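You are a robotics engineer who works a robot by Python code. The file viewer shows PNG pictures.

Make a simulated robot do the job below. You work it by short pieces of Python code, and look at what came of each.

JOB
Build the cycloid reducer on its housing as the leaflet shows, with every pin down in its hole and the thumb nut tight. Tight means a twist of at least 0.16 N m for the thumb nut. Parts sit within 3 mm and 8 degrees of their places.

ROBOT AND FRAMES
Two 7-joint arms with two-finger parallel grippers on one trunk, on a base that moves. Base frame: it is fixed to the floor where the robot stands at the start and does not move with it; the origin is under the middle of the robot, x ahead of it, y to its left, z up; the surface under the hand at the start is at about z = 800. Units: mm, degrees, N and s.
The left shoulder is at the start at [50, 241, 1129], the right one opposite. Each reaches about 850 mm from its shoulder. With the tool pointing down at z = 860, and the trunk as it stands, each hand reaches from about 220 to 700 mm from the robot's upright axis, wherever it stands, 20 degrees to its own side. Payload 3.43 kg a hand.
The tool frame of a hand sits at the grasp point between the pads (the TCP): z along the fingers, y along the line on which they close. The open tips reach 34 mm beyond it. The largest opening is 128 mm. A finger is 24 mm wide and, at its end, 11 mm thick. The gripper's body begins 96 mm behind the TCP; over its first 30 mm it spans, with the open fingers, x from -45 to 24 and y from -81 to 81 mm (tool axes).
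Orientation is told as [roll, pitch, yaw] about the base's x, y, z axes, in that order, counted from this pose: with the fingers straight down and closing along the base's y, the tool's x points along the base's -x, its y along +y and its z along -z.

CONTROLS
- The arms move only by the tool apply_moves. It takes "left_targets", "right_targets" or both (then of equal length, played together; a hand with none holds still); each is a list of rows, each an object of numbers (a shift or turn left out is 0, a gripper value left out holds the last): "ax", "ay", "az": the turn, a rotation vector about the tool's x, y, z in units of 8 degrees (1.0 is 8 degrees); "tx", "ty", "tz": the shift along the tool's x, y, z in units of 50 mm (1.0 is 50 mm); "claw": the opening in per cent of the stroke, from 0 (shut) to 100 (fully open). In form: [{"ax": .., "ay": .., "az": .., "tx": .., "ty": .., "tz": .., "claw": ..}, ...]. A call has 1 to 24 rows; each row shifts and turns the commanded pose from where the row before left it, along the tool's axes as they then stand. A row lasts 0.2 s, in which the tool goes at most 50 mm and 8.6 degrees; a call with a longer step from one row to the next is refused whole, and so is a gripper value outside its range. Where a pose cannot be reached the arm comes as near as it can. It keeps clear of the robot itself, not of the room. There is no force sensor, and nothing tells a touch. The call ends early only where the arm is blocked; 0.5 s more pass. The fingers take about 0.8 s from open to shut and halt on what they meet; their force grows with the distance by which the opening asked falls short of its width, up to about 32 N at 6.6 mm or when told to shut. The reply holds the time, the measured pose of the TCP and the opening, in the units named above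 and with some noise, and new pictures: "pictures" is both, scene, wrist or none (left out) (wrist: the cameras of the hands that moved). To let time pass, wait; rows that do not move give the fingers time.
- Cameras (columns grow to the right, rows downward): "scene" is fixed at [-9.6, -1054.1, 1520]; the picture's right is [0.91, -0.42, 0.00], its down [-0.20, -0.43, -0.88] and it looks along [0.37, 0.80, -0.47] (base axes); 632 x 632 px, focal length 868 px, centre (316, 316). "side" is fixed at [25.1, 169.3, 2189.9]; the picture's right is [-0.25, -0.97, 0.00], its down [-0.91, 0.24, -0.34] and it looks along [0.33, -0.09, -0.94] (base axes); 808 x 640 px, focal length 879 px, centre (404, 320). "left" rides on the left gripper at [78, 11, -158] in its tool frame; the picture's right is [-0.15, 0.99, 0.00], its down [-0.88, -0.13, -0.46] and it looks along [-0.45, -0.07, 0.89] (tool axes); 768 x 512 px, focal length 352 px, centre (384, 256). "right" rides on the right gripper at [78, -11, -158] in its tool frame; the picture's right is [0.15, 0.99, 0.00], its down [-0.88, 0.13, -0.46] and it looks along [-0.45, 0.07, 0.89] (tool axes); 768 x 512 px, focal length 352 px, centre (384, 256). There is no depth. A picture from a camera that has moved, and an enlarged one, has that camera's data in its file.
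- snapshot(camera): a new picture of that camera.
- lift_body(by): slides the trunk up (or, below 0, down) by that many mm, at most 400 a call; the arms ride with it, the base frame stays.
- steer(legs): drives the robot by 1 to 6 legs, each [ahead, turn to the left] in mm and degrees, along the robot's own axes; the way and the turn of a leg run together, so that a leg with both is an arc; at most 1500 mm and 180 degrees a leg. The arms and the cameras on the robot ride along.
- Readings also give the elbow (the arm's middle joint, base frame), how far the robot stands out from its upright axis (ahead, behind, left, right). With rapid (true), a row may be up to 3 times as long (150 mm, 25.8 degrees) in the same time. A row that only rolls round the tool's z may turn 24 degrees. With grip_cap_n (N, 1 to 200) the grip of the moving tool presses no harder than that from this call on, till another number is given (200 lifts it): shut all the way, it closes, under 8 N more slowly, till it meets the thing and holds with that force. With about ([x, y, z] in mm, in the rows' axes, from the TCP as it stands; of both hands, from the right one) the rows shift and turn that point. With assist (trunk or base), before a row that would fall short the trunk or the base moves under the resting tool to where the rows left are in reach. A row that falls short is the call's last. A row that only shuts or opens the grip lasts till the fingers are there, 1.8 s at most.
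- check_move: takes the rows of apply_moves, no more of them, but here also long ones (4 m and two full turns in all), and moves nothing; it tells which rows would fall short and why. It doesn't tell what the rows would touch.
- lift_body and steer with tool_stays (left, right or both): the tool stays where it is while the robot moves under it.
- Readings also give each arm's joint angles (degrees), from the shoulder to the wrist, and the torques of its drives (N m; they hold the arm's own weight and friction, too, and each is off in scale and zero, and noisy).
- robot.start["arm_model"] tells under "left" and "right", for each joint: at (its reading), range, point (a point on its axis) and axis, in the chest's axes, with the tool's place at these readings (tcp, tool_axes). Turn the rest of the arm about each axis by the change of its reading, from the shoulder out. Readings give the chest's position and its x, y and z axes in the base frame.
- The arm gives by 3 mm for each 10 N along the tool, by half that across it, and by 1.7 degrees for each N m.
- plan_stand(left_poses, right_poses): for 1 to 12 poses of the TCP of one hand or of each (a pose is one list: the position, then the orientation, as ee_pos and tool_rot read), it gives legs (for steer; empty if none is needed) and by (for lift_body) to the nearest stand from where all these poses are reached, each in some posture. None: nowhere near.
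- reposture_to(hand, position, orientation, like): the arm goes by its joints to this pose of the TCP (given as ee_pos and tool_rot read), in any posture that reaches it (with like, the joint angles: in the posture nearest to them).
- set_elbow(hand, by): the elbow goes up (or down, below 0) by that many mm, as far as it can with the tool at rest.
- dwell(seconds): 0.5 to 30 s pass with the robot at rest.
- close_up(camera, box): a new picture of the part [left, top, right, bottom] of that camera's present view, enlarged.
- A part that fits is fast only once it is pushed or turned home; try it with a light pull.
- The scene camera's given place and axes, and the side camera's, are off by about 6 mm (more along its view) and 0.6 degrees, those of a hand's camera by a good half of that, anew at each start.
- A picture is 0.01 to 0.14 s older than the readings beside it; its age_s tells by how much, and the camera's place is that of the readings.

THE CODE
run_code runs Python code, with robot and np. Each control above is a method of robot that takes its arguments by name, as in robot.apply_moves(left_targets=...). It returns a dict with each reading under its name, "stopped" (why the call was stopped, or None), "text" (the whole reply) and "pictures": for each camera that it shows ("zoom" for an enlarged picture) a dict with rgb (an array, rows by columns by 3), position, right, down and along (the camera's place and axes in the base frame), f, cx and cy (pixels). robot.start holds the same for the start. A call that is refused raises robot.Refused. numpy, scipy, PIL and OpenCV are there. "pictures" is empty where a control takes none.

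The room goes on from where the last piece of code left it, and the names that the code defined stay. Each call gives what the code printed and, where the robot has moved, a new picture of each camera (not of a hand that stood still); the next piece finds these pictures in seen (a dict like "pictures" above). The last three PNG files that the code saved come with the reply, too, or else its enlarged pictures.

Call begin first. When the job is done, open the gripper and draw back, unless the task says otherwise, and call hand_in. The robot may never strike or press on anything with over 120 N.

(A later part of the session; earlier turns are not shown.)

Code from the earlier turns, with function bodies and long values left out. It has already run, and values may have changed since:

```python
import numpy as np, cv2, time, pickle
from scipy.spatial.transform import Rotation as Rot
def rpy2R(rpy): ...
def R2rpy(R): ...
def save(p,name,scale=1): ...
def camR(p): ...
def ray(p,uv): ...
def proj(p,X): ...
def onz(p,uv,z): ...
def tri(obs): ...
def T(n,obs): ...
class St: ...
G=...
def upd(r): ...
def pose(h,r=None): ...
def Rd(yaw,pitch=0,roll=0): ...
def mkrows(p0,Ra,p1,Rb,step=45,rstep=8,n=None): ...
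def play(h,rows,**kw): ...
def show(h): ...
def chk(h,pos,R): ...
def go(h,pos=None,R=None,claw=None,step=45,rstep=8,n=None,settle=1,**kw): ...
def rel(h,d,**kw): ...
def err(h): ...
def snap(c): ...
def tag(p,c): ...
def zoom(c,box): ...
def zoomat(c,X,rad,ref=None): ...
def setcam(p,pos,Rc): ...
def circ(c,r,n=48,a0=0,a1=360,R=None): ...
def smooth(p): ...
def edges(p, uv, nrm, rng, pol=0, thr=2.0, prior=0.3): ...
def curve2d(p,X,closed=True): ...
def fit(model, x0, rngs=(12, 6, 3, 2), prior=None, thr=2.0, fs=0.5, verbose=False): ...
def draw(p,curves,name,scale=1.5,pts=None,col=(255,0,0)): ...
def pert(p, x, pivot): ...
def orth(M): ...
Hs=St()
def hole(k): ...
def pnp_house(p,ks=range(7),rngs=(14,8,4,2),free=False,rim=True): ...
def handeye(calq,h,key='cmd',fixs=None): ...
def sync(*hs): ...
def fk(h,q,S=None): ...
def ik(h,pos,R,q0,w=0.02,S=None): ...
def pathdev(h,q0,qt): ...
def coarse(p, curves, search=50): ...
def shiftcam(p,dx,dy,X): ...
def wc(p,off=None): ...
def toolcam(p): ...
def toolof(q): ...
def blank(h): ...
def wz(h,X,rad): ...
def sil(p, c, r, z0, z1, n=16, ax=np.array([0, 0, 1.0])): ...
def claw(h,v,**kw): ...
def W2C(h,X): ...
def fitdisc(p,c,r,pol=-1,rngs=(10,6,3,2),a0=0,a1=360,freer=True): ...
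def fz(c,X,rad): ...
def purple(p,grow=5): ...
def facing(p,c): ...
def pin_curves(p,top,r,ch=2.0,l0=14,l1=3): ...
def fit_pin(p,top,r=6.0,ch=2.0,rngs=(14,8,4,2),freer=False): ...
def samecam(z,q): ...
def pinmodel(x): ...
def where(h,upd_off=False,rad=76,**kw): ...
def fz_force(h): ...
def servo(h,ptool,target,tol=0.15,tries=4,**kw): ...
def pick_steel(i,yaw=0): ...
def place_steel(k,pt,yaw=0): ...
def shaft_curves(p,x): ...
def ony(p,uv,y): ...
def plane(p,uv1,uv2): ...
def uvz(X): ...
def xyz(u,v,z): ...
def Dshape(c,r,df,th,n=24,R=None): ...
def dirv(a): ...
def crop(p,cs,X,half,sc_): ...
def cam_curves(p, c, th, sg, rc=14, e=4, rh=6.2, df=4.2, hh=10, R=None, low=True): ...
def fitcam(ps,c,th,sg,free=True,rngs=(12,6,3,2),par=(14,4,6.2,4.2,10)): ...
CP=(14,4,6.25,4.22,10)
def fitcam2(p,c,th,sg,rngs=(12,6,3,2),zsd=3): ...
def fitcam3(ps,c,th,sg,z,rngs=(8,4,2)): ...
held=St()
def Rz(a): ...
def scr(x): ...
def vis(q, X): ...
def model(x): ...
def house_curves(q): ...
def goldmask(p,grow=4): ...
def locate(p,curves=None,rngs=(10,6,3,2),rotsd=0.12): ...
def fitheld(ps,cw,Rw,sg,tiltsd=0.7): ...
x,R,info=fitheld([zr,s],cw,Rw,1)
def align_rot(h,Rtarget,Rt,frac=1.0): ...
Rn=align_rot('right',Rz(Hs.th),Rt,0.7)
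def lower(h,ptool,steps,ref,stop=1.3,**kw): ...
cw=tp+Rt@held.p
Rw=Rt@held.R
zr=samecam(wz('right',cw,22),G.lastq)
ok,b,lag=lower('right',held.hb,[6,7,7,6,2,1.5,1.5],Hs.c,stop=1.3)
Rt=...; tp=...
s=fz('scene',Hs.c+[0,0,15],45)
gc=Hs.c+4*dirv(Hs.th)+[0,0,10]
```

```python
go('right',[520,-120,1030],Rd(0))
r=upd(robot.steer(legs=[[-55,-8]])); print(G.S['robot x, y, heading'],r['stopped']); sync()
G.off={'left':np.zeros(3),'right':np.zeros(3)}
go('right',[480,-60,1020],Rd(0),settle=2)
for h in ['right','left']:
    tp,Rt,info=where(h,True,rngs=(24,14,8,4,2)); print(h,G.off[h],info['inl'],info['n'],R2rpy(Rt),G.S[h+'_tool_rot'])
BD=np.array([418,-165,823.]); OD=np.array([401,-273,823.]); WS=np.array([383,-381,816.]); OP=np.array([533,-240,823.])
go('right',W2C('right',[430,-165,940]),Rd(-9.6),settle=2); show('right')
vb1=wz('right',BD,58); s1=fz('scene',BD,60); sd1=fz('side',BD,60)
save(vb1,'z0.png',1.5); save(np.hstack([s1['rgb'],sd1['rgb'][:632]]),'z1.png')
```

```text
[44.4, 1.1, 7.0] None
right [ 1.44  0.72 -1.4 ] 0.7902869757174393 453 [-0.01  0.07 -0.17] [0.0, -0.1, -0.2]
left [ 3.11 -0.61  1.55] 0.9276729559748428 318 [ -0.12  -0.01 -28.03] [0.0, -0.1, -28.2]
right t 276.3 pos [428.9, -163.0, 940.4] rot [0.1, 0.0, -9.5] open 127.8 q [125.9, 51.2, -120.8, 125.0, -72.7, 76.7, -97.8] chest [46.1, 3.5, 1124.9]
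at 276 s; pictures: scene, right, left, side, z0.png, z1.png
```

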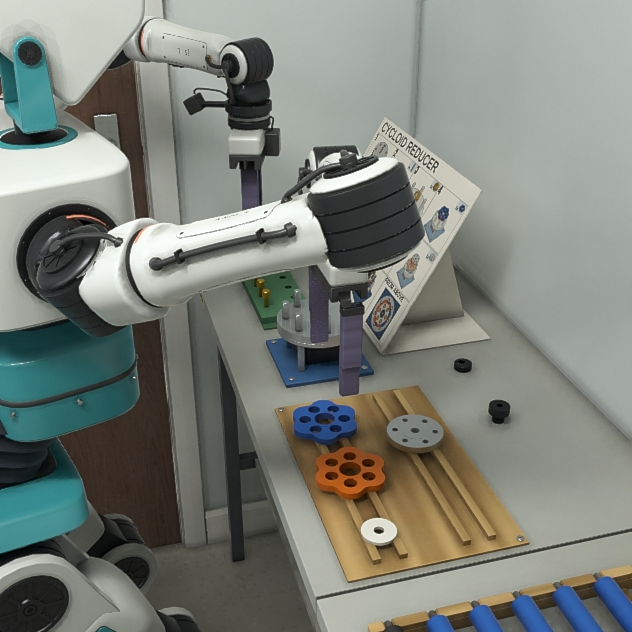

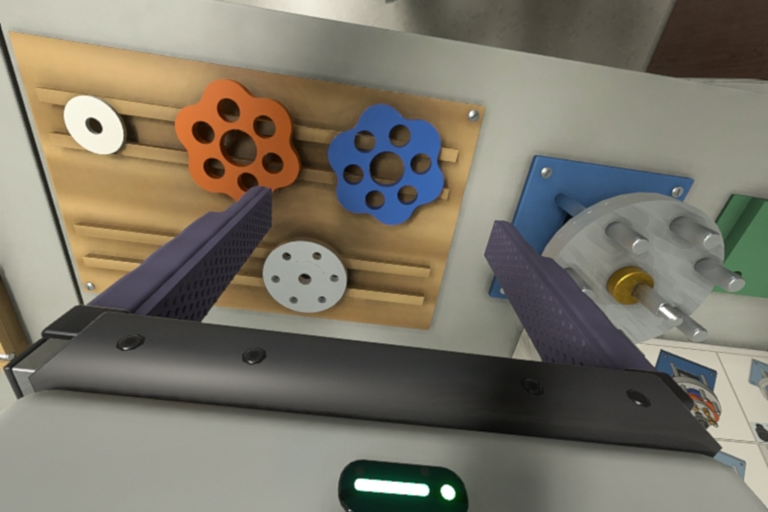

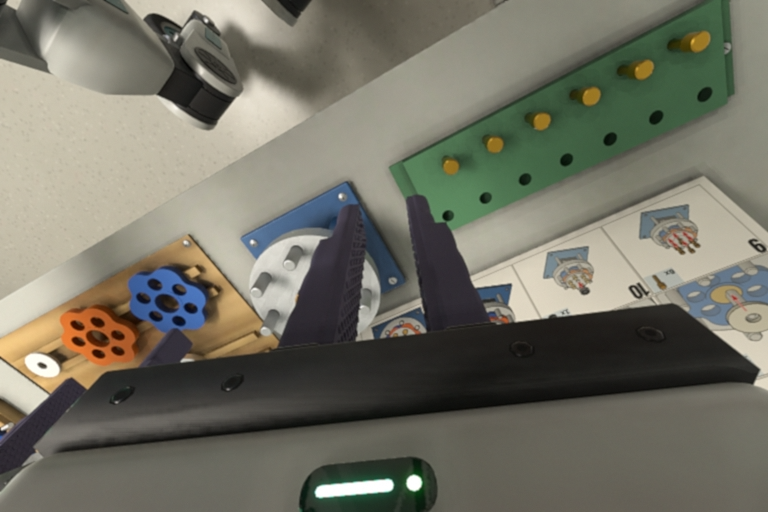

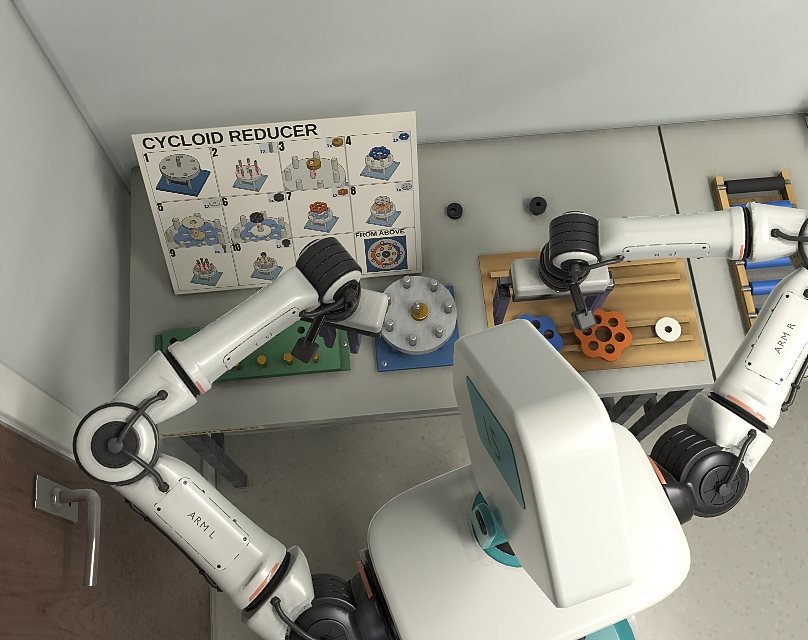

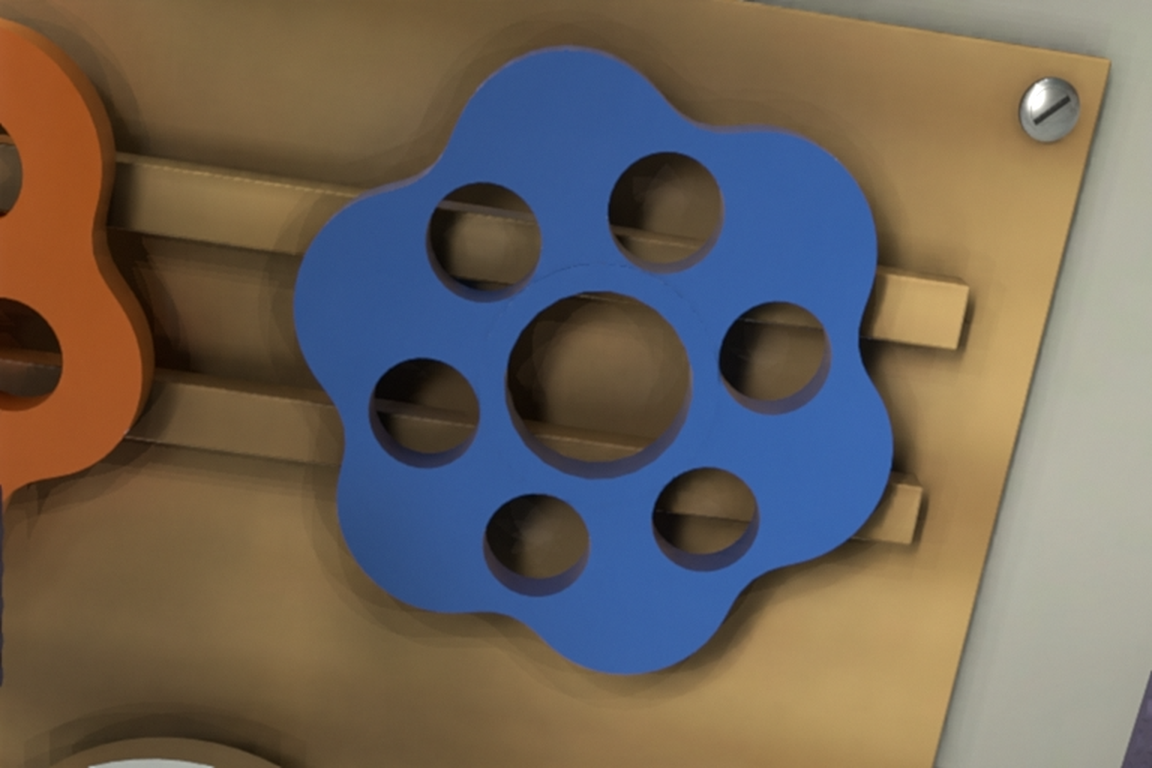

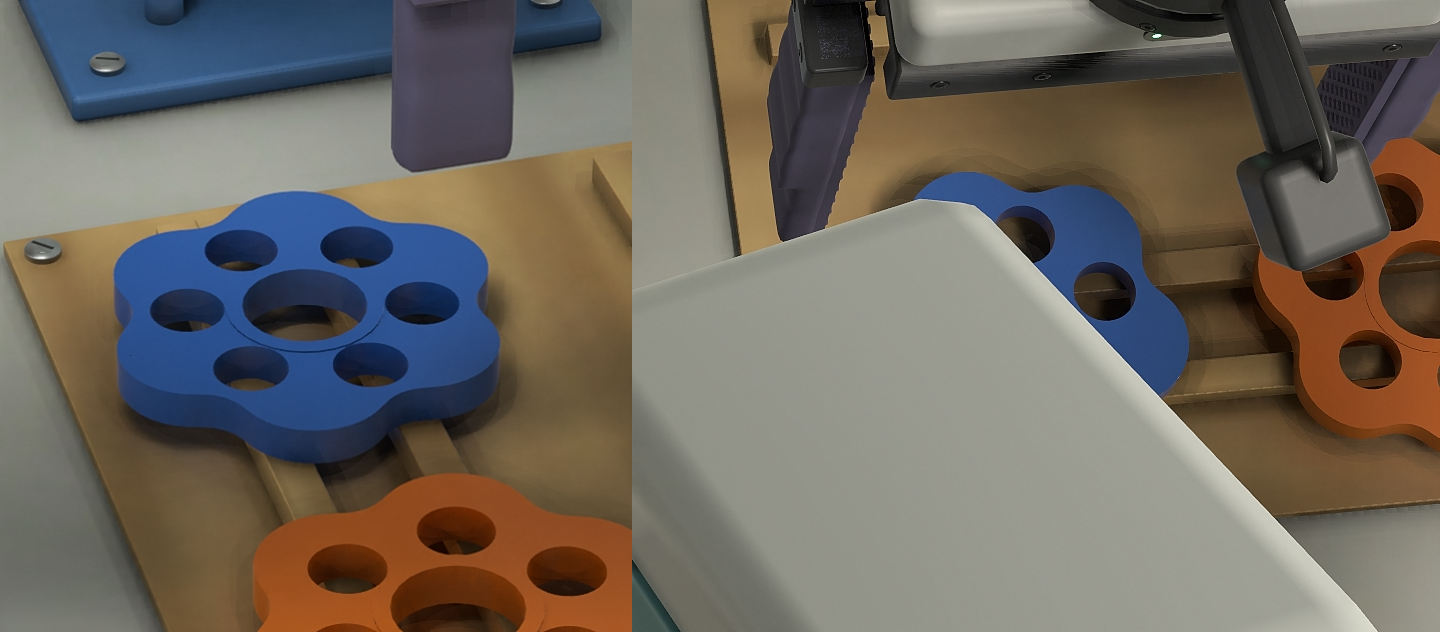

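```python
lib10=r'''
def cyc(n=180,cl=0.3):
    t=np.linspace(0,2*np.pi,n,endpoint=False)
    P_=np.stack([50*np.cos(t)-4*np.cos(7*t),50*np.sin(t)-4*np.sin(7*t)],-1)
    T_=np.stack([-50*np.sin(t)+28*np.sin(7*t),50*np.cos(t)-28*np.cos(7*t)],-1); T_/=np.linalg.norm(T_,axis=1)[:,None]
    N_=np.stack([T_[:,1],-T_[:,0]],-1)
    return np.c_[P_-(6+cl)*N_,0*t],np.c_[N_,0*t]
def Rz(a): return Rot.from_euler('z',a,degrees=True).as_matrix()
def disc_curves(p,c,R,hoff,par,outline=True):
    # R: x axis toward a valley; hoff: angle of the holes from the valleys
    Rc_,rh,rc,cl=par
    out=[(circ(c+R@(Rc_*dirv(hoff+60*k)),rh,30,R=R),True,0) for k in range(6)]
    out.append((circ(c+0.3*R[:,2],rc,40,R=R),True,0))
    if outline:
        P_,N_=cyc(144,cl); out.append((P_@R.T+c,True,0))
    return out
'''
open('lib10.py','w').write(lib10);exec(lib10)
X,e=tri([(vb1,(599/1.5,384/1.5)),(s1,(305,303))]); print(X,e)
h1=onz(vb1,(775/1.5,358/1.5),X[2]); a0=np.degrees(np.arctan2(*(h1-X)[[1,0]])); print(np.linalg.norm(h1-X),a0)
for p in (vb1,s1): p['mask']=purple(p)
def model(x):
    q=dict(s1); q['cx']=s1['cx']+x[8]
    return [(p,Xc,cl,pol) for p in (vb1,q) for Xc,cl,pol in disc_curves(p,x[:3],Rz(x[3]),0,x[4:8],p is vb1)]
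x,info=fit(model,[*X,a0,27,8.5,14.2,0.3,0],(8,4,2)); print(x,info['inl'],info['med'])
xB=x
save(np.hstack([draw(vb1,[c_[0] for c_ in disc_curves(vb1,x[:3],Rz(x[3]),0,x[4:8])],None,1),draw(s1,[c_[0] for c_ in disc_curves(s1,x[:3],Rz(x[3]),0,x[4:8])]+[disc_curves(s1,x[:3]-[0,0,9],Rz(x[3]),0,x[4:8])[-1][0]],None,1)[60:572]]),'z0.png')
```

```text
[ 417.53 -161.32  824.28] [0.24802057213400094, 0.24802057213424722]
26.526333717520608 96.34511514185603
[ 418.48 -161.47  823.03   97.36   26.92    8.47   14.18    0.6    -5.16] 0.9685767097966729 0.1773179349613388
at 276 s; pictures: z0.png
```

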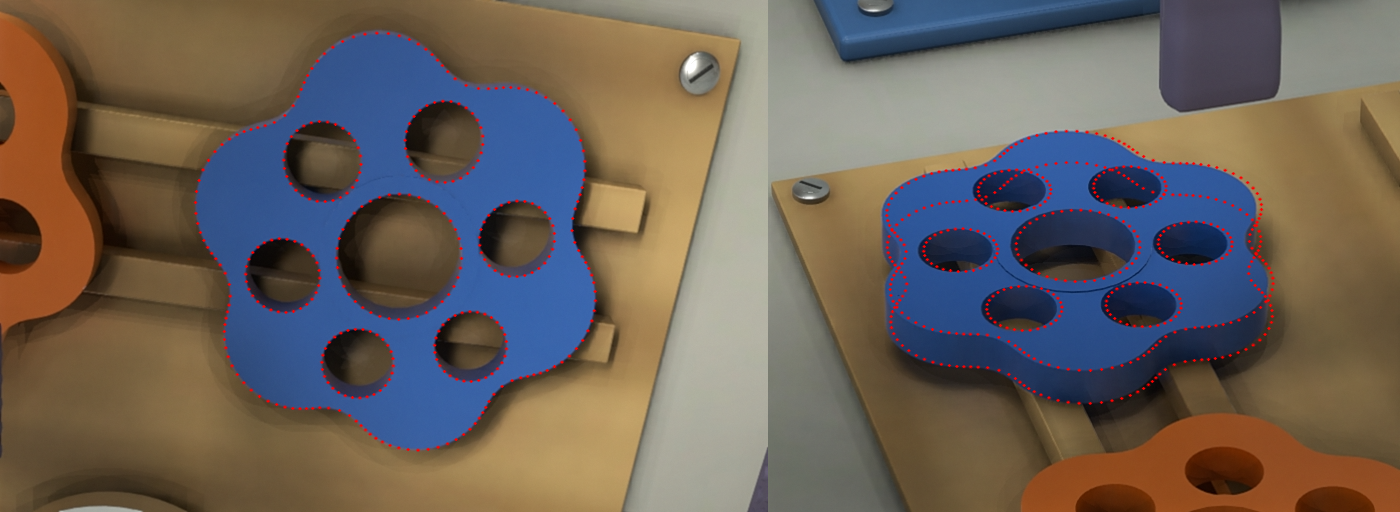

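```python
DP=(27,8.5,14.22,0.47)
def fitdisc6(ps,c,R,hoff,rngs=(10,5,3,2),tiltsd=0.1,zsd=3,outline=True):
    def pose_(x): return x[:3],Rot.from_rotvec(np.radians(x[3:6])).as_matrix()@R
    def model(x):
        return [(p,Xc,cl,pol) for p in ps for Xc,cl,pol in disc_curves(p,*pose_(x),hoff,DP,outline and p['cam'] in('left','right'))]
    x,info=fit(model,[*c,0,0,0],rngs,prior=lambda x:np.r_[x[3:5]/tiltsd,(x[2]-c[2])/zsd],fs=0.4)
    return (*pose_(x),info)
def yawof(R): return np.degrees(np.arctan2(R[1,0],R[0,0]))
go('left',[480,260,1040],Rd(0)); print(G.S['left_elbow'],G.S['stands out'])
cB=xB[:3].copy(); RB=Rz(xB[3]-180); yw=yawof(RB); print(yw)
go('right',W2C('right',[*(cB+5.5*dirv(yw))[:2],940]),Rd(yw),claw=85); 
go('right',W2C('right',[*(cB+5.5*dirv(yw))[:2],870]),step=25,settle=2); show('right')
v=wz('right',cB,56); v['mask']=purple(v); cB,RB,info=fitdisc6([v],cB,RB,0); tp,Rt=toolof(v); yw=yawof(RB); print(cB,yw,info['inl'],Rt.T@(cB-tp))
im1=draw(v,[c_[0] for c_ in disc_curves(v,cB,RB,0,DP)],None,1)
go('right',W2C('right',cB+5.5*dirv(yw)+[0,0,-7.8+34]),Rd(yw),step=8,settle=2); show('right')
v=wz('right',cB,56); v['mask']=purple(v); cB,RB,info=fitdisc6([v],cB,RB,0); tp,Rt=toolof(v); print(cB,yawof(RB),info['inl'],Rt.T@(cB-tp))
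im2=draw(v,[c_[0] for c_ in disc_curves(v,cB,RB,0,DP)],None,1)
s=fz('scene',cB,70)
save(np.hstack([im2,s['rgb'][60:572]]),'z0.png')
```

```text
[258.7, 461.4, 1241.4] [511.0, 280.0, 496.0, 540.0]
-82.63997969880819
right t 281.1 pos [418.6, -166.2, 869.8] rot [0.1, -0.1, -82.7] open 108.6 q [117.2, 50.8, -125.5, 128.1, -84.7, 69.2, -19.3] chest [44.3, 3.8, 1126.1]
[ 419.33 -161.09  822.1 ] -82.64545575995841 0.9595588235294118 [ 5.85  0.8  47.89]
right t 282.2 pos [420.7, -165.3, 849.8] rot [0.1, -0.1, -82.7] open 108.6 q [112.0, 51.1, -123.9, 127.3, -88.7, 68.9, -18.5] chest [45.2, 4.4, 1126.3]
[ 418.36 -160.92  821.13] -82.68727239846386 0.9704797047970479 [ 5.83 -0.99 27.16]
at 282 s; pictures: scene, right, left, side, z0.png
```

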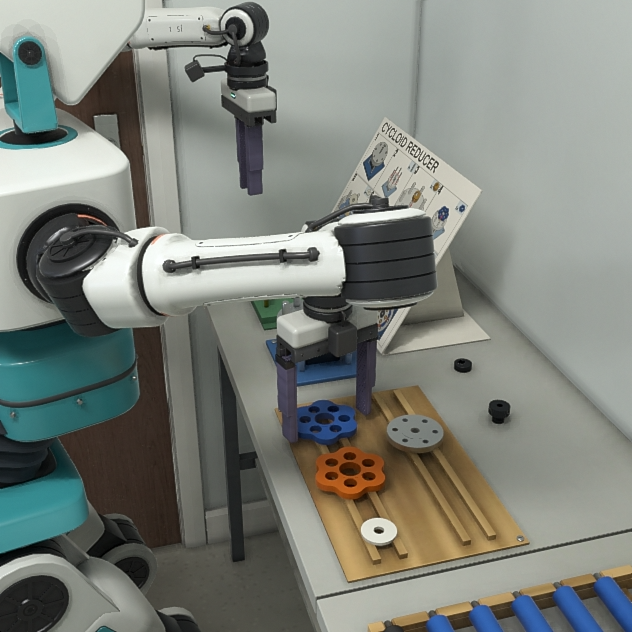

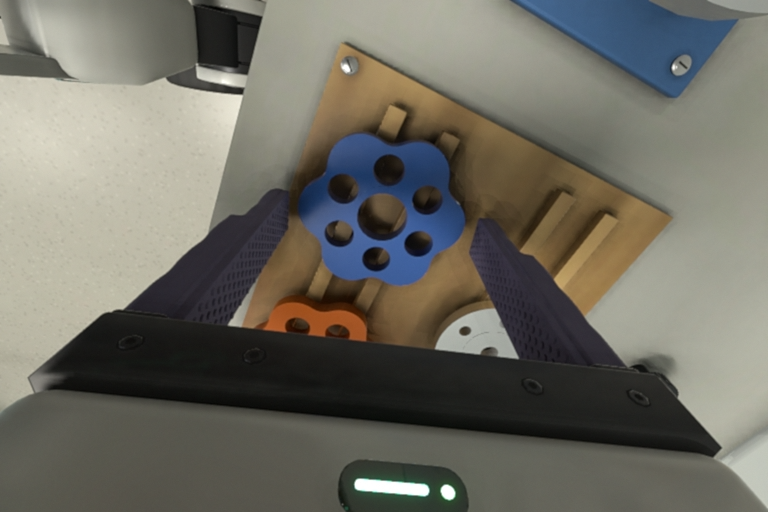

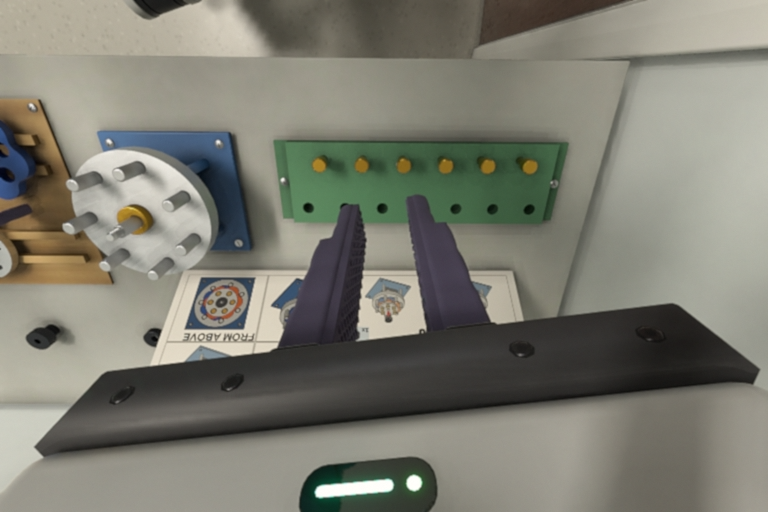

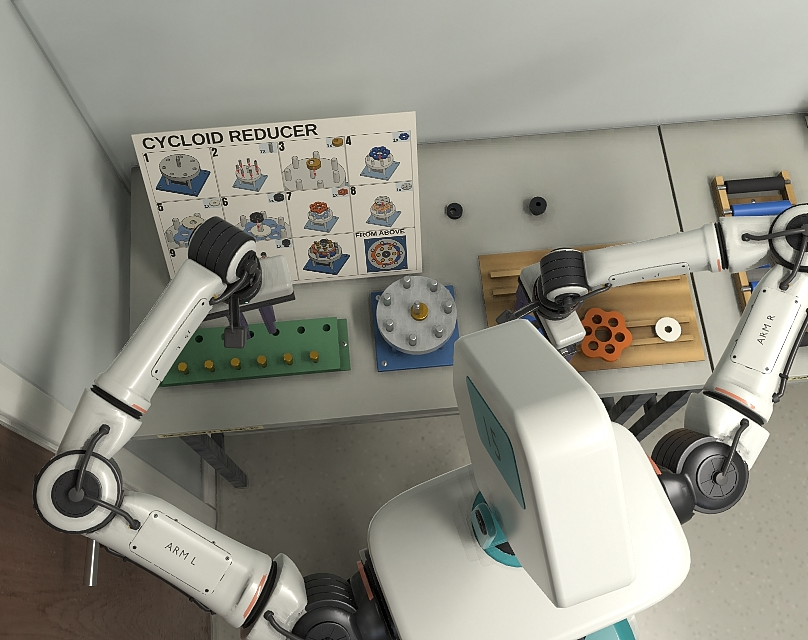

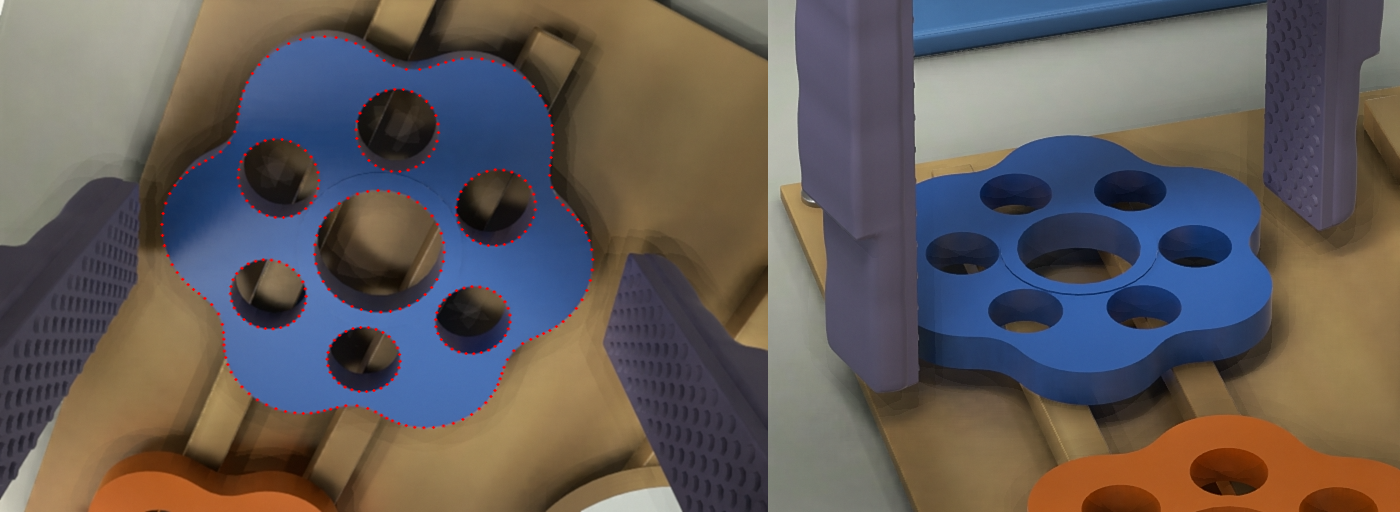

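```python
rel('right',Rt@np.array([0.2,-0.6,0.8]),settle=2)
print(claw('right',0))
def held_disc(hoff,tiltsd=0.5):
    v=toolcam(zoomat('right',held.p,56,toolcam(blank('right')))); v['mask']=purple(v)
    p,R,info=fitdisc6([v],held.p,held.R,hoff,tiltsd=tiltsd); 
    print('held',p,'moved',p-held.p,np.degrees(Rot.from_matrix(R@held.R.T).as_rotvec()),round(info['inl'],2))
    held.p,held.R=p,R; return v
held.p=Rt.T@(cB-tp)*[1,0,1]-[0,0,0.8]; held.R=Rt.T@RB
v=held_disc(0)
rel('right',[0,0,15],step=8); rel('right',[0,0,130]); v=held_disc(0)
Rp_=Rz(Hs.th)@held.R.T; print(R2rpy(Rp_))
cT=Hs.c+4*dirv(Hs.th)
go('right',W2C('right',cT+[0,0,90])-Rp_@held.p,Rp_); go('right',W2C('right',cT+[0,0,62])-Rp_@held.p,Rp_,settle=2); show('right')
v=held_disc(0)
tp,Rt,info=where('right',True); print(G.off,info['inl'],info['n'],R2rpy(Rt)); qr=G.lastq
tl,Rl,info=where('left',True); print(G.off,info['inl'],info['n'],R2rpy(Rl)); ql=G.lastq
cw=tp+Rt@held.p; Rw=Rt@held.R
s=fz('scene',Hs.c+[0,0,30],70)
ims=[draw(p,[c_[0] for c_ in disc_curves(p,cw,Rw,0,DP)]+[c_[0] for c_ in house_curves(p)],None,1) for p in (qr,ql,s)]
save(np.vstack([np.hstack(ims[:2]),np.hstack([np.pad(ims[2][60:572],((0,0),(68,68),(0,0))),qr['rgb']])]),'z0.png')
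```

```text
93.7
held [ 5.16  0.12 26.06] moved [-0.67  0.12 -0.3 ] [-0.04 -0.   -0.03] 0.97
held [ 5.06  0.11 26.33] moved [-0.1  -0.    0.28] [ 0.05 -0.29  0.02] 0.97
[  0.11   0.19 -99.63]
right t 288.7 pos [492.0, 11.6, 965.9] rot [0.3, 0.3, -99.4] open 93.7 q [117.5, 16.8, -111.2, 93.7, -64.2, 76.9, -4.7] chest [44.5, 4.3, 1127.8]
held [ 4.98  0.13 26.46] moved [-0.08  0.02  0.13] [-0.08 -0.04  0.01] 0.93
{'left': array([ 3.11, -0.61,  1.55]), 'right': array([ 1.79,  1.8 , -0.47])} 0.7229219143576826 397 [  0.39  -0.01 -99.38]
{'left': array([ 3.15, -1.03,  1.08]), 'right': array([ 1.79,  1.8 , -0.47])} 0.8121693121693122 378 [ 0.13 -0.04  0.2 ]
at 289 s; pictures: scene, right, side, z0.png
```

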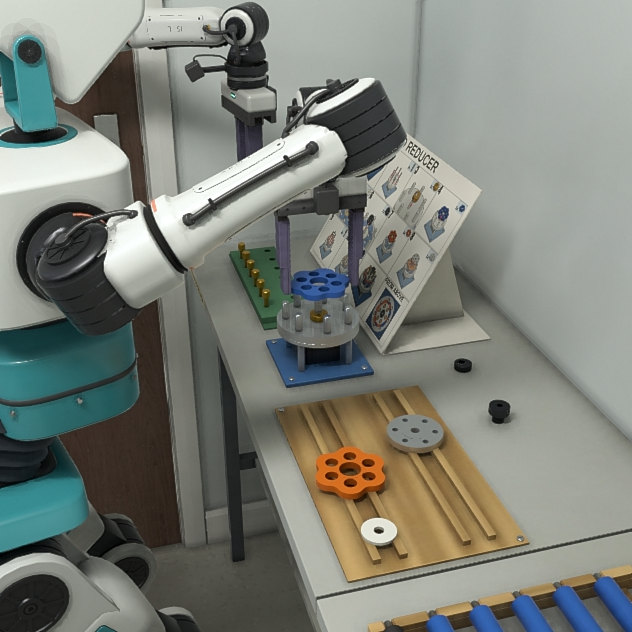

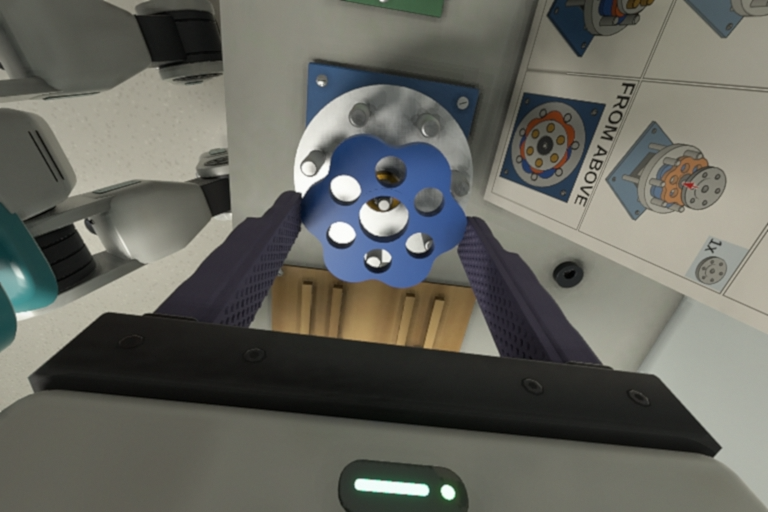

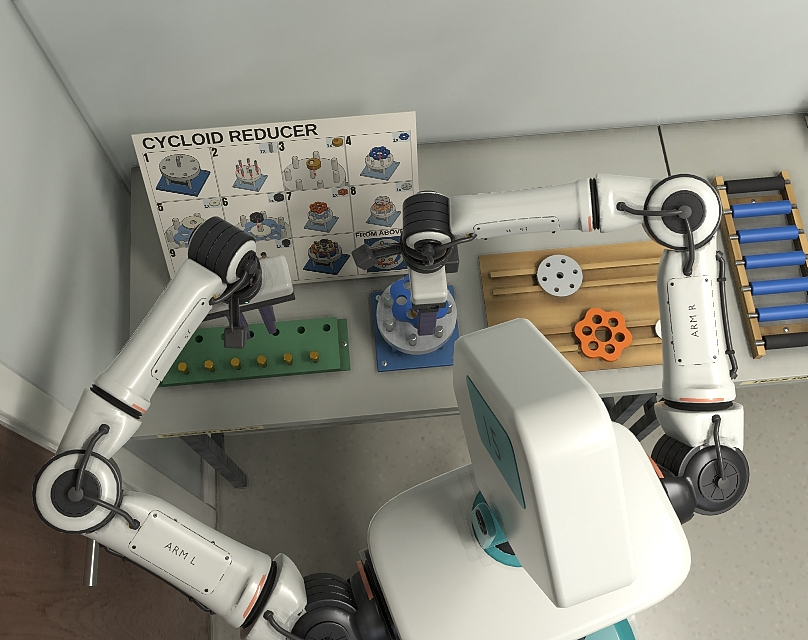

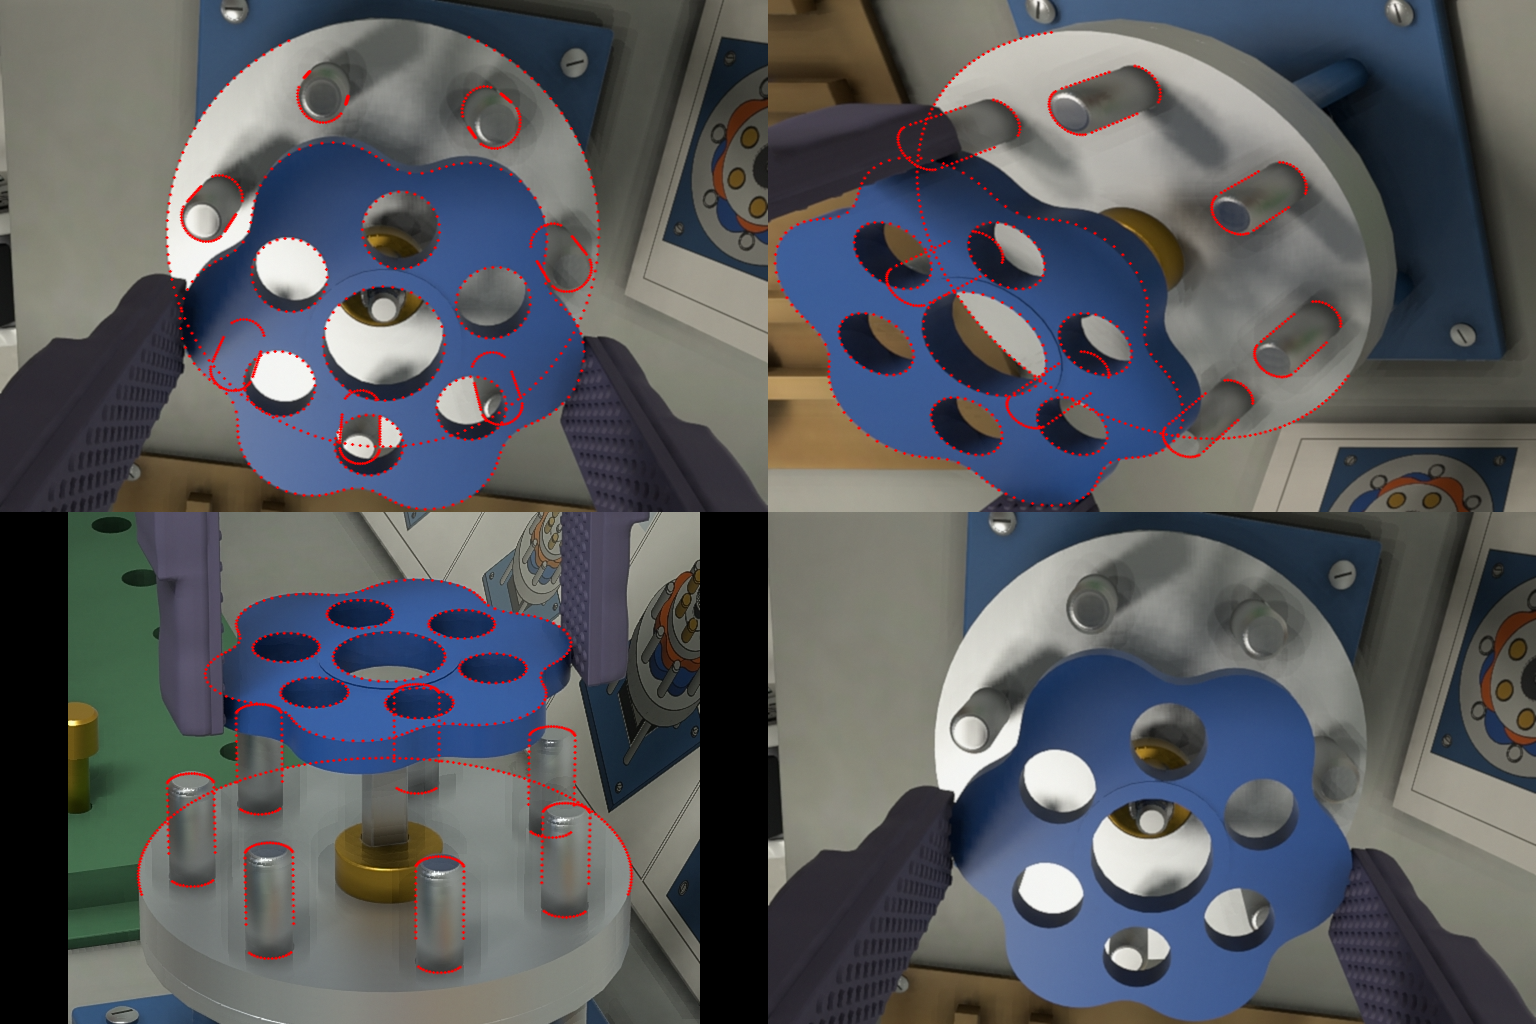

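```python
def occl_mask(p):
    m=purple(p)
    if getattr(held,'outline',None) is not None and p['cam']==held.hand:
        t=toolcam(p); im=np.zeros(m.shape,np.uint8)
        for dz in np.linspace(0,-held.th,4):
            uv=proj(t,(held.outline+[0,0,dz])@held.R.T+held.p); cv2.fillPoly(im,[np.round(uv).astype(np.int32)],1)
        m&=cv2.dilate(im,np.ones((7,7),np.uint8))==0
    return m
def locate(p,curves=None,rngs=(10,6,3,2),rotsd=0.12):
    curves=curves or house_curves
    p['mask']=occl_mask(p); cs=curves(p)
    def model(x):
        q=pert(p,x,Hs.c); return [(q,X,cl,pol) for X,cl,pol in cs]
    x,info=fit(model,np.zeros(6),rngs,prior=lambda x:np.r_[x[:3]*0.02,x[3:]/rotsd*0.5],fs=0.4)
    return pert(p,x,Hs.c),x,info
def servo(h,ptool,target,tol=0.3,tries=4,gain=0.7,ztol=0.7,**kw):
    for i in range(tries):
        tp,Rt,info=where(h,True,**kw); e=np.array(target)-(tp+Rt@ptool)
        print('  servo err',e,round(info['inl'],2),'tilt',R2rpy(Rt))
        if np.linalg.norm(e[:2])<tol and abs(e[2])<ztol: break
        if i<tries-1: rel(h,e*(gain if np.linalg.norm(e)<1.5 else 1),settle=2)
    return e
held.hand='right'; held.outline=cyc(72,0.47)[0]; held.th=9.3
tp,Rt,info=where('right',True); print(info['inl'])
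print('disc euler',Rot.from_matrix(Rt@held.R).as_euler('xyz',degrees=True))
Rn=align_rot('right',Rz(Hs.th),Rt,0.8)
go('right',W2C('right',cT+[0,0,40])-Rn@held.p,Rn,step=8,settle=2)
servo('right',held.p,cT+[0,0,40])
tp,Rt=toolof(G.lastq); print('disc euler',Rot.from_matrix(Rt@held.R).as_euler('xyz',degrees=True))
ok,b,lag=lower('right',held.p,[2.5,2,2,4,4,3.5],cT,stop=1.6)
s=fz('scene',Hs.c+[0,0,20],70); v=held_disc(0)
save(np.hstack([G.lastq['rgb'],s['rgb'][60:572]]),'z0.png')
```

```text
0.8851851851851852
disc euler [  0.42  -0.25 -99.41]
  rot fix [ 0.25  0.3  -0.16]
  servo err [-0.19 -0.42 -1.85] 0.81 tilt [  0.11  -0.48 -99.83]
  servo err [ 0.16  0.68 -0.25] 0.77 tilt [  0.19  -0.45 -99.86]
  servo err [ 0.03  0.29 -0.21] 0.79 tilt [  0.11  -0.47 -99.85]
disc euler [  0.07  -0.69 -99.84]
  at [ 0.28  0.34 36.87] lag [ 0.33  0.64 -0.84] 0.77 [14.21, 1.52, 5.69, -1.89]
  at [ 0.4   0.28 35.36] lag [ 0.46  0.54 -0.36] 0.77 [13.76, 1.09, 5.91, -2.33]
  at [ 0.42  0.29 32.84] lag [ 0.5   0.55 -0.87] 0.75 [14.07, 1.31, 5.38, -1.99]
  at [-0.16 -0.75 27.9 ] lag [-0.1  -0.68 -1.85] 0.77 [13.82, 1.31, 5.76, -2.02]
  at [ 0.29 -1.11 23.18] lag [ 0.27 -1.1  -2.58] 0.72 [13.98, 0.76, 5.69, -1.88]
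  at [ 0.48 -0.33 20.91] lag [ 0.54 -0.15 -1.32] 0.75 [14.01, 1.76, 5.13, -1.79]
held [ 5.02  0.11 26.36] moved [ 0.04 -0.02 -0.1 ] [-0.15  0.31 -0.06] 0.97
at 295 s; pictures: scene, right, side, z0.png
```

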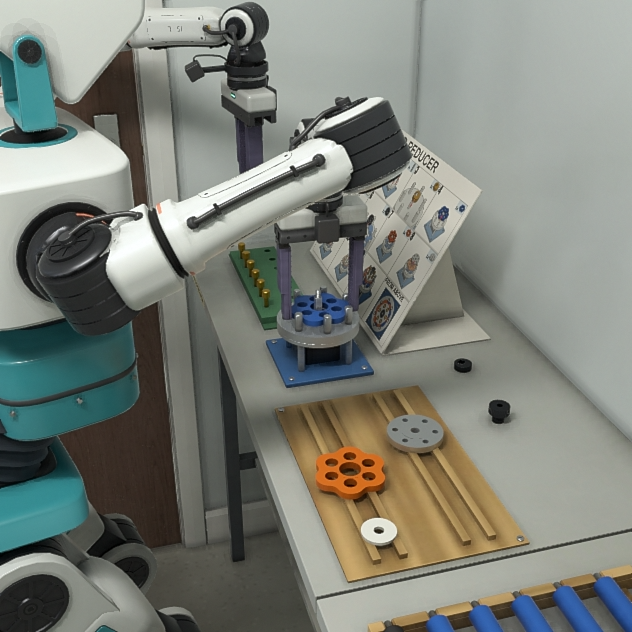

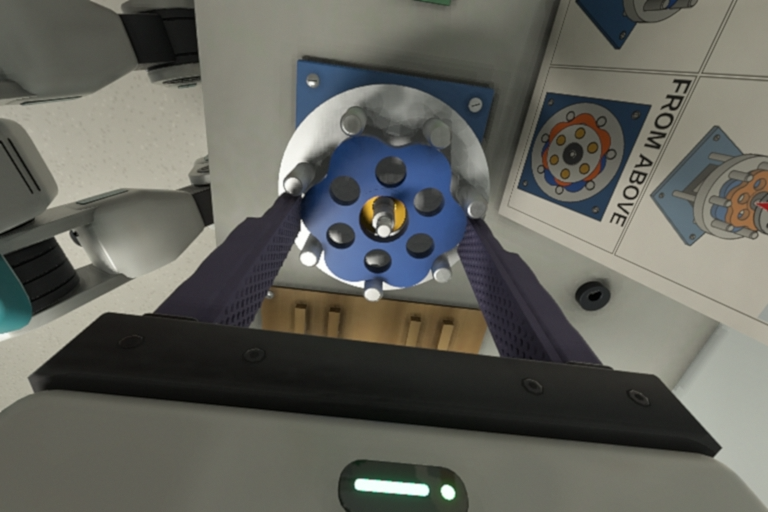

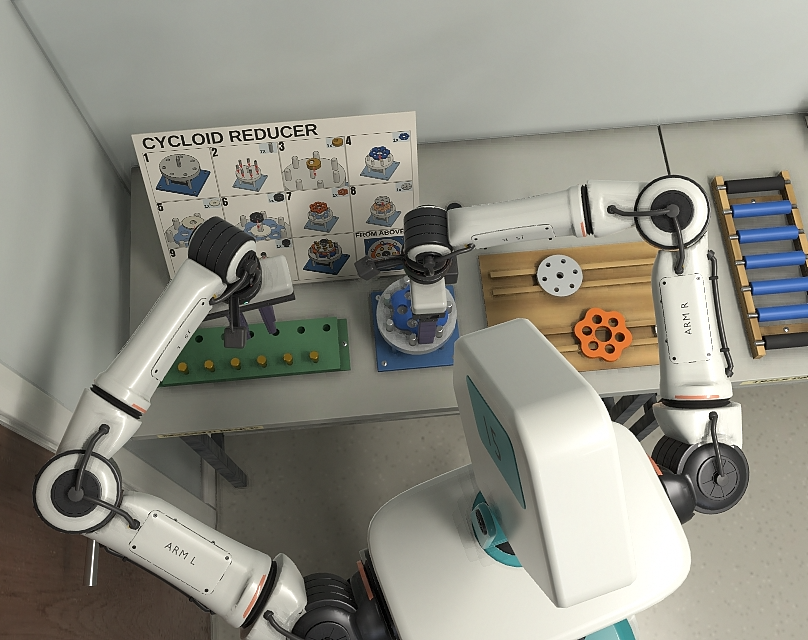

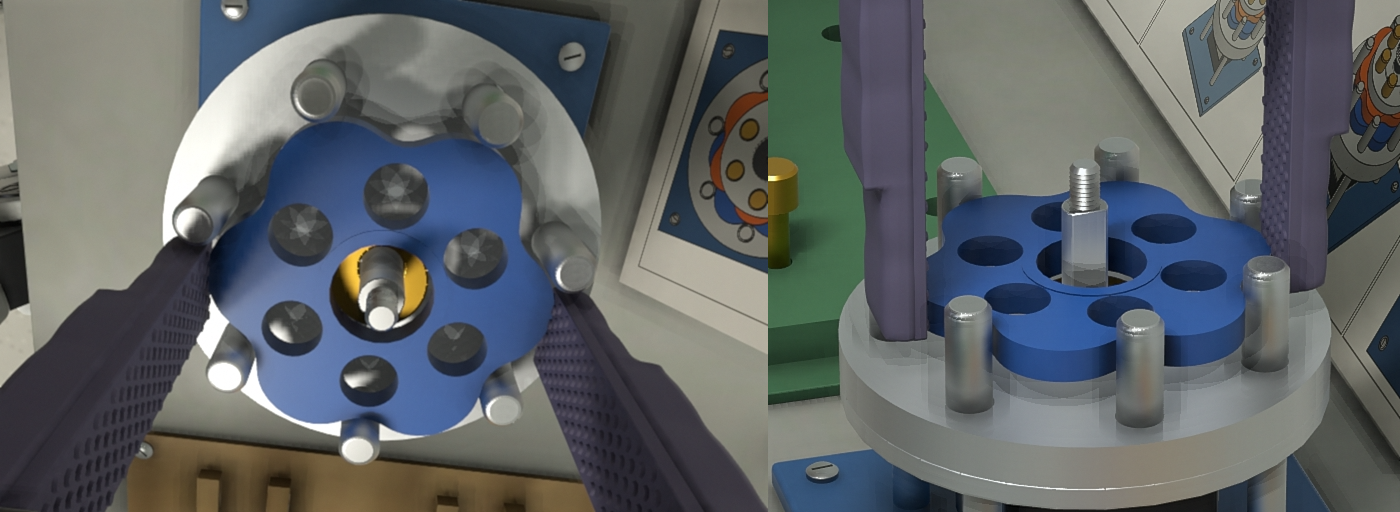

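```python
def disc_fixed(c,R,hoff,rngs=(8,4,2)):
    s=fz('scene',c,56); d=fz('side',c,56)
    for p in (s,d): p['mask']=purple(p,3)
    c1,R1,info=fitdisc6([s,d],c,R,hoff,rngs,tiltsd=1.0,zsd=10); G.lasts=(s,d)
    return c1,R1,info
def eul(R): return Rot.from_matrix(R).as_euler('xyz',degrees=True)
c,R,info=disc_fixed(cT+[0,0,21.5],Rz(Hs.th),0); print(c-cT,eul(R),info['inl'])
z0=c[2]-G.cmd['right'][0][2]
e=(cT-c)*[1,1,0]
if np.linalg.norm(e)>0.3: rel('right',0.7*e,settle=2)
for dz in [1.5,1.5,1.5,2,3,2,1.5,1.5]:
    rel('right',[0,0,-dz],settle=2); c,R,info=disc_fixed(c-[0,0,dz*0.7],R,0); lag=c[2]-G.cmd['right'][0][2]-z0
    print(c-cT,eul(R),round(info['inl'],2),'lag',round(lag,2),G.S['right_joint torques'][:4])
    if lag>1.6: break
s,d=G.lasts
save(np.hstack([draw(p,[c_[0] for c_ in disc_curves(p,c,R,0,DP)],None,1)[:632] for p in (s,d)]),'z0.png')
```

```text
[ 0.53 -0.4  20.35] [ -0.11   0.34 -99.8 ] 0.8553459119496856
[ 0.23 -0.22 18.68] [ -0.12   0.34 -99.8 ] 0.87 lag -0.16 [13.6, 1.12, 5.34, -1.9]
[ 0.27 -0.17 17.35] [ -0.12   0.31 -99.83] 0.87 lag -0.0 [14.12, 1.03, 5.92, -1.79]
[ 0.26 -0.17 16.07] [ -0.13   0.31 -99.81] 0.87 lag 0.22 [13.54, 0.98, 5.73, -1.8]
[ 0.23 -0.14 13.73] [ -0.15   0.31 -99.8 ] 0.88 lag -0.12 [14.15, 1.12, 5.51, -1.85]
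[ 0.26 -0.12 10.92] [ -0.12   0.31 -99.81] 0.86 lag 0.07 [14.05, 0.88, 5.29, -1.91]
[ 0.31 -0.16  9.61] [ -0.12   0.29 -99.79] 0.82 lag 0.76 [13.3, 0.75, 5.54, -2.01]
[0.02 0.05 9.56] [  0.01   0.2  -99.8 ] 0.81 lag 2.21 [11.88, 0.01, 4.83, -1.38]
at 301 s; pictures: scene, right, side, z0.png
```

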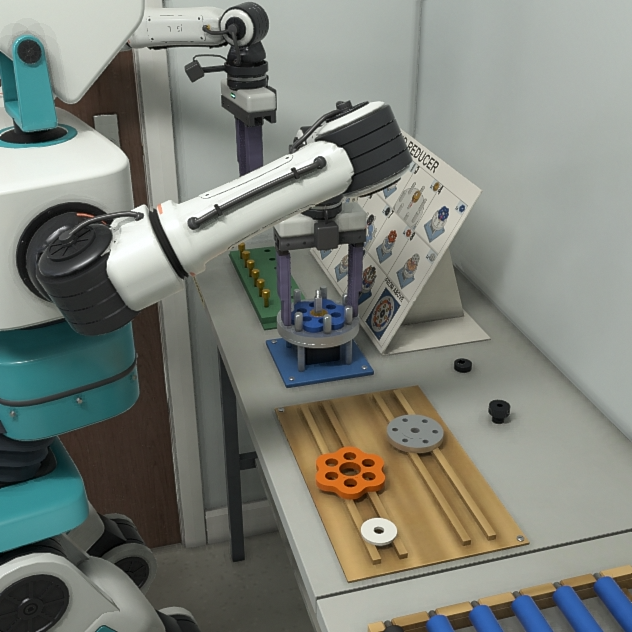

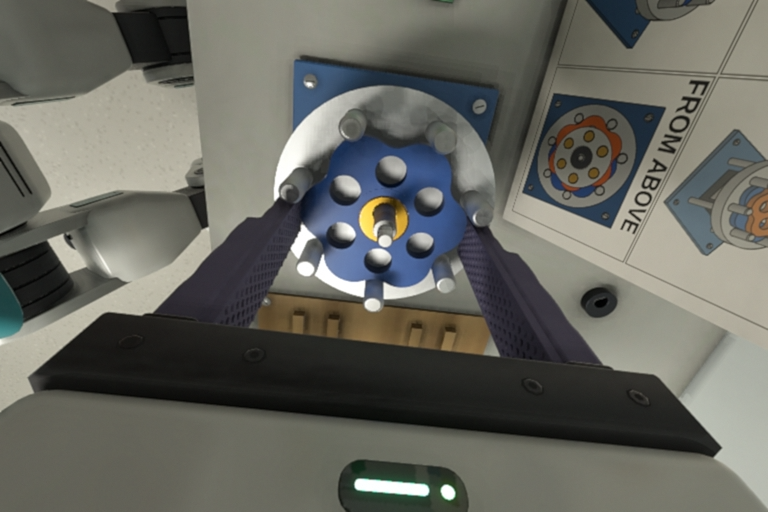

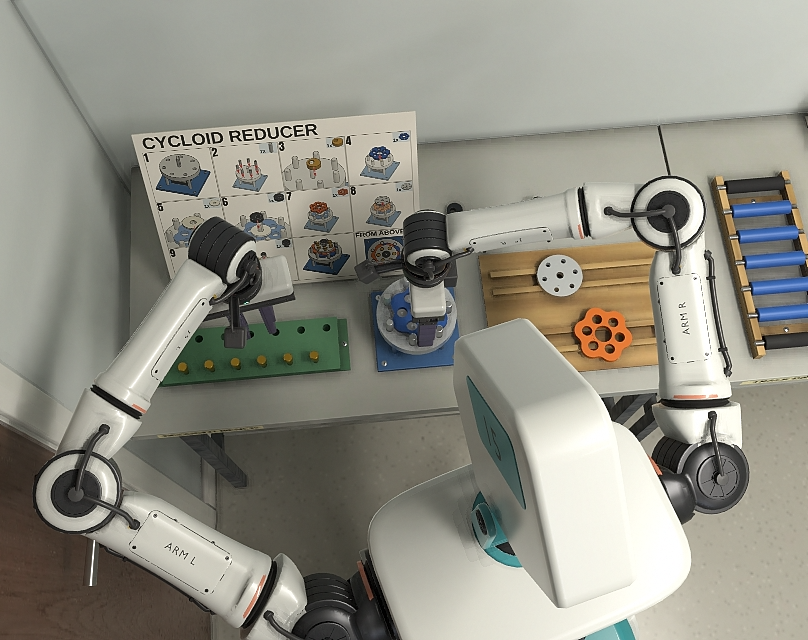

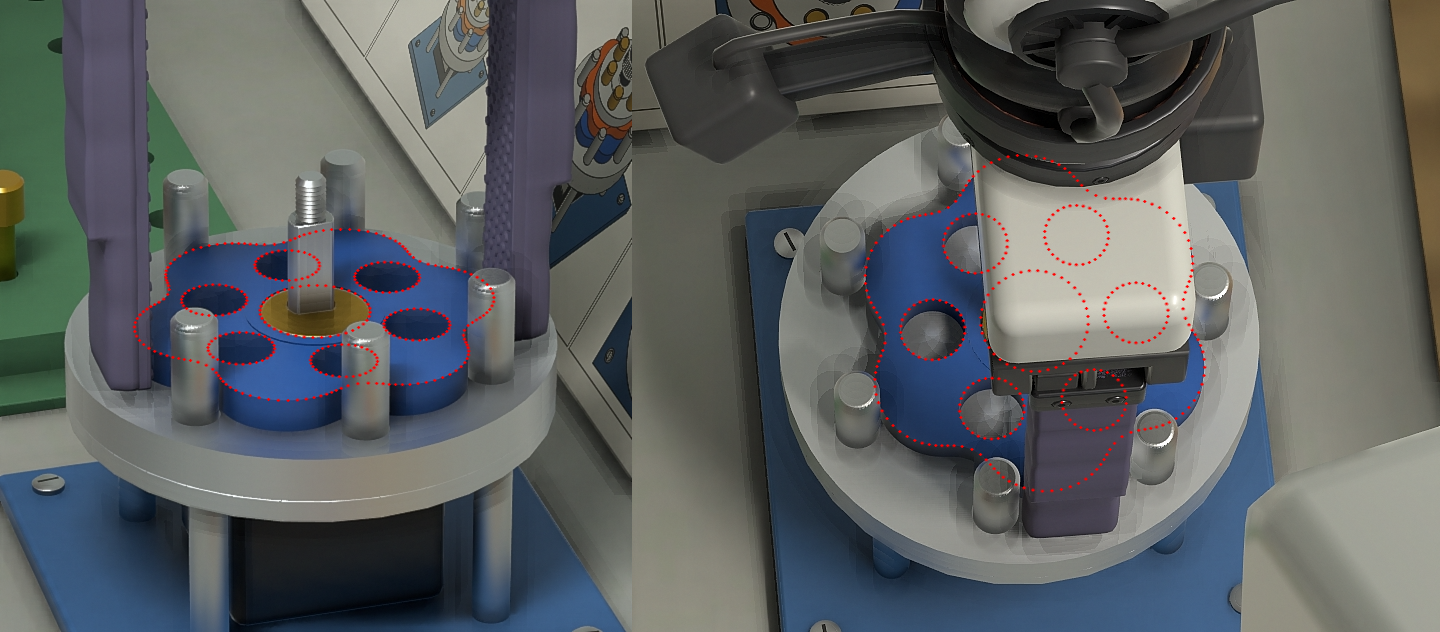

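```python
rel('right',[0,0,1.7]); print(claw('right',80)); rel('right',[0,0,30],step=10); rel('right',[0,0,70]); held.outline=None
c,R,info=disc_fixed(c,R,0); print('blue',c-cT,eul(R),info['inl']); Hs.blue=(c,R)
go('right',[450,-200,1000],Rd(-99.6)); go('right',W2C('right',[WS[0],WS[1],900]),Rd(-99.6),claw=45,settle=2); show('right')
vw=wz('right',WS,32); s1=fz('scene',WS,35)
save(np.hstack([vw['rgb'],s1['rgb'][60:572]]),'z0.png')
```

```text
102.7
blue [-0.    0.08  9.52] [  0.01  -0.02 -99.82] 0.8598130841121495
right t 309.0 pos [383.3, -381.6, 897.2] rot [-0.2, 0.1, -99.4] open 57.2 q [125.8, 101.2, -120.1, 128.3, -91.8, 98.1, -44.9] chest [45.3, 4.0, 1124.9]
at 309 s; pictures: scene, right, side, z0.png
```

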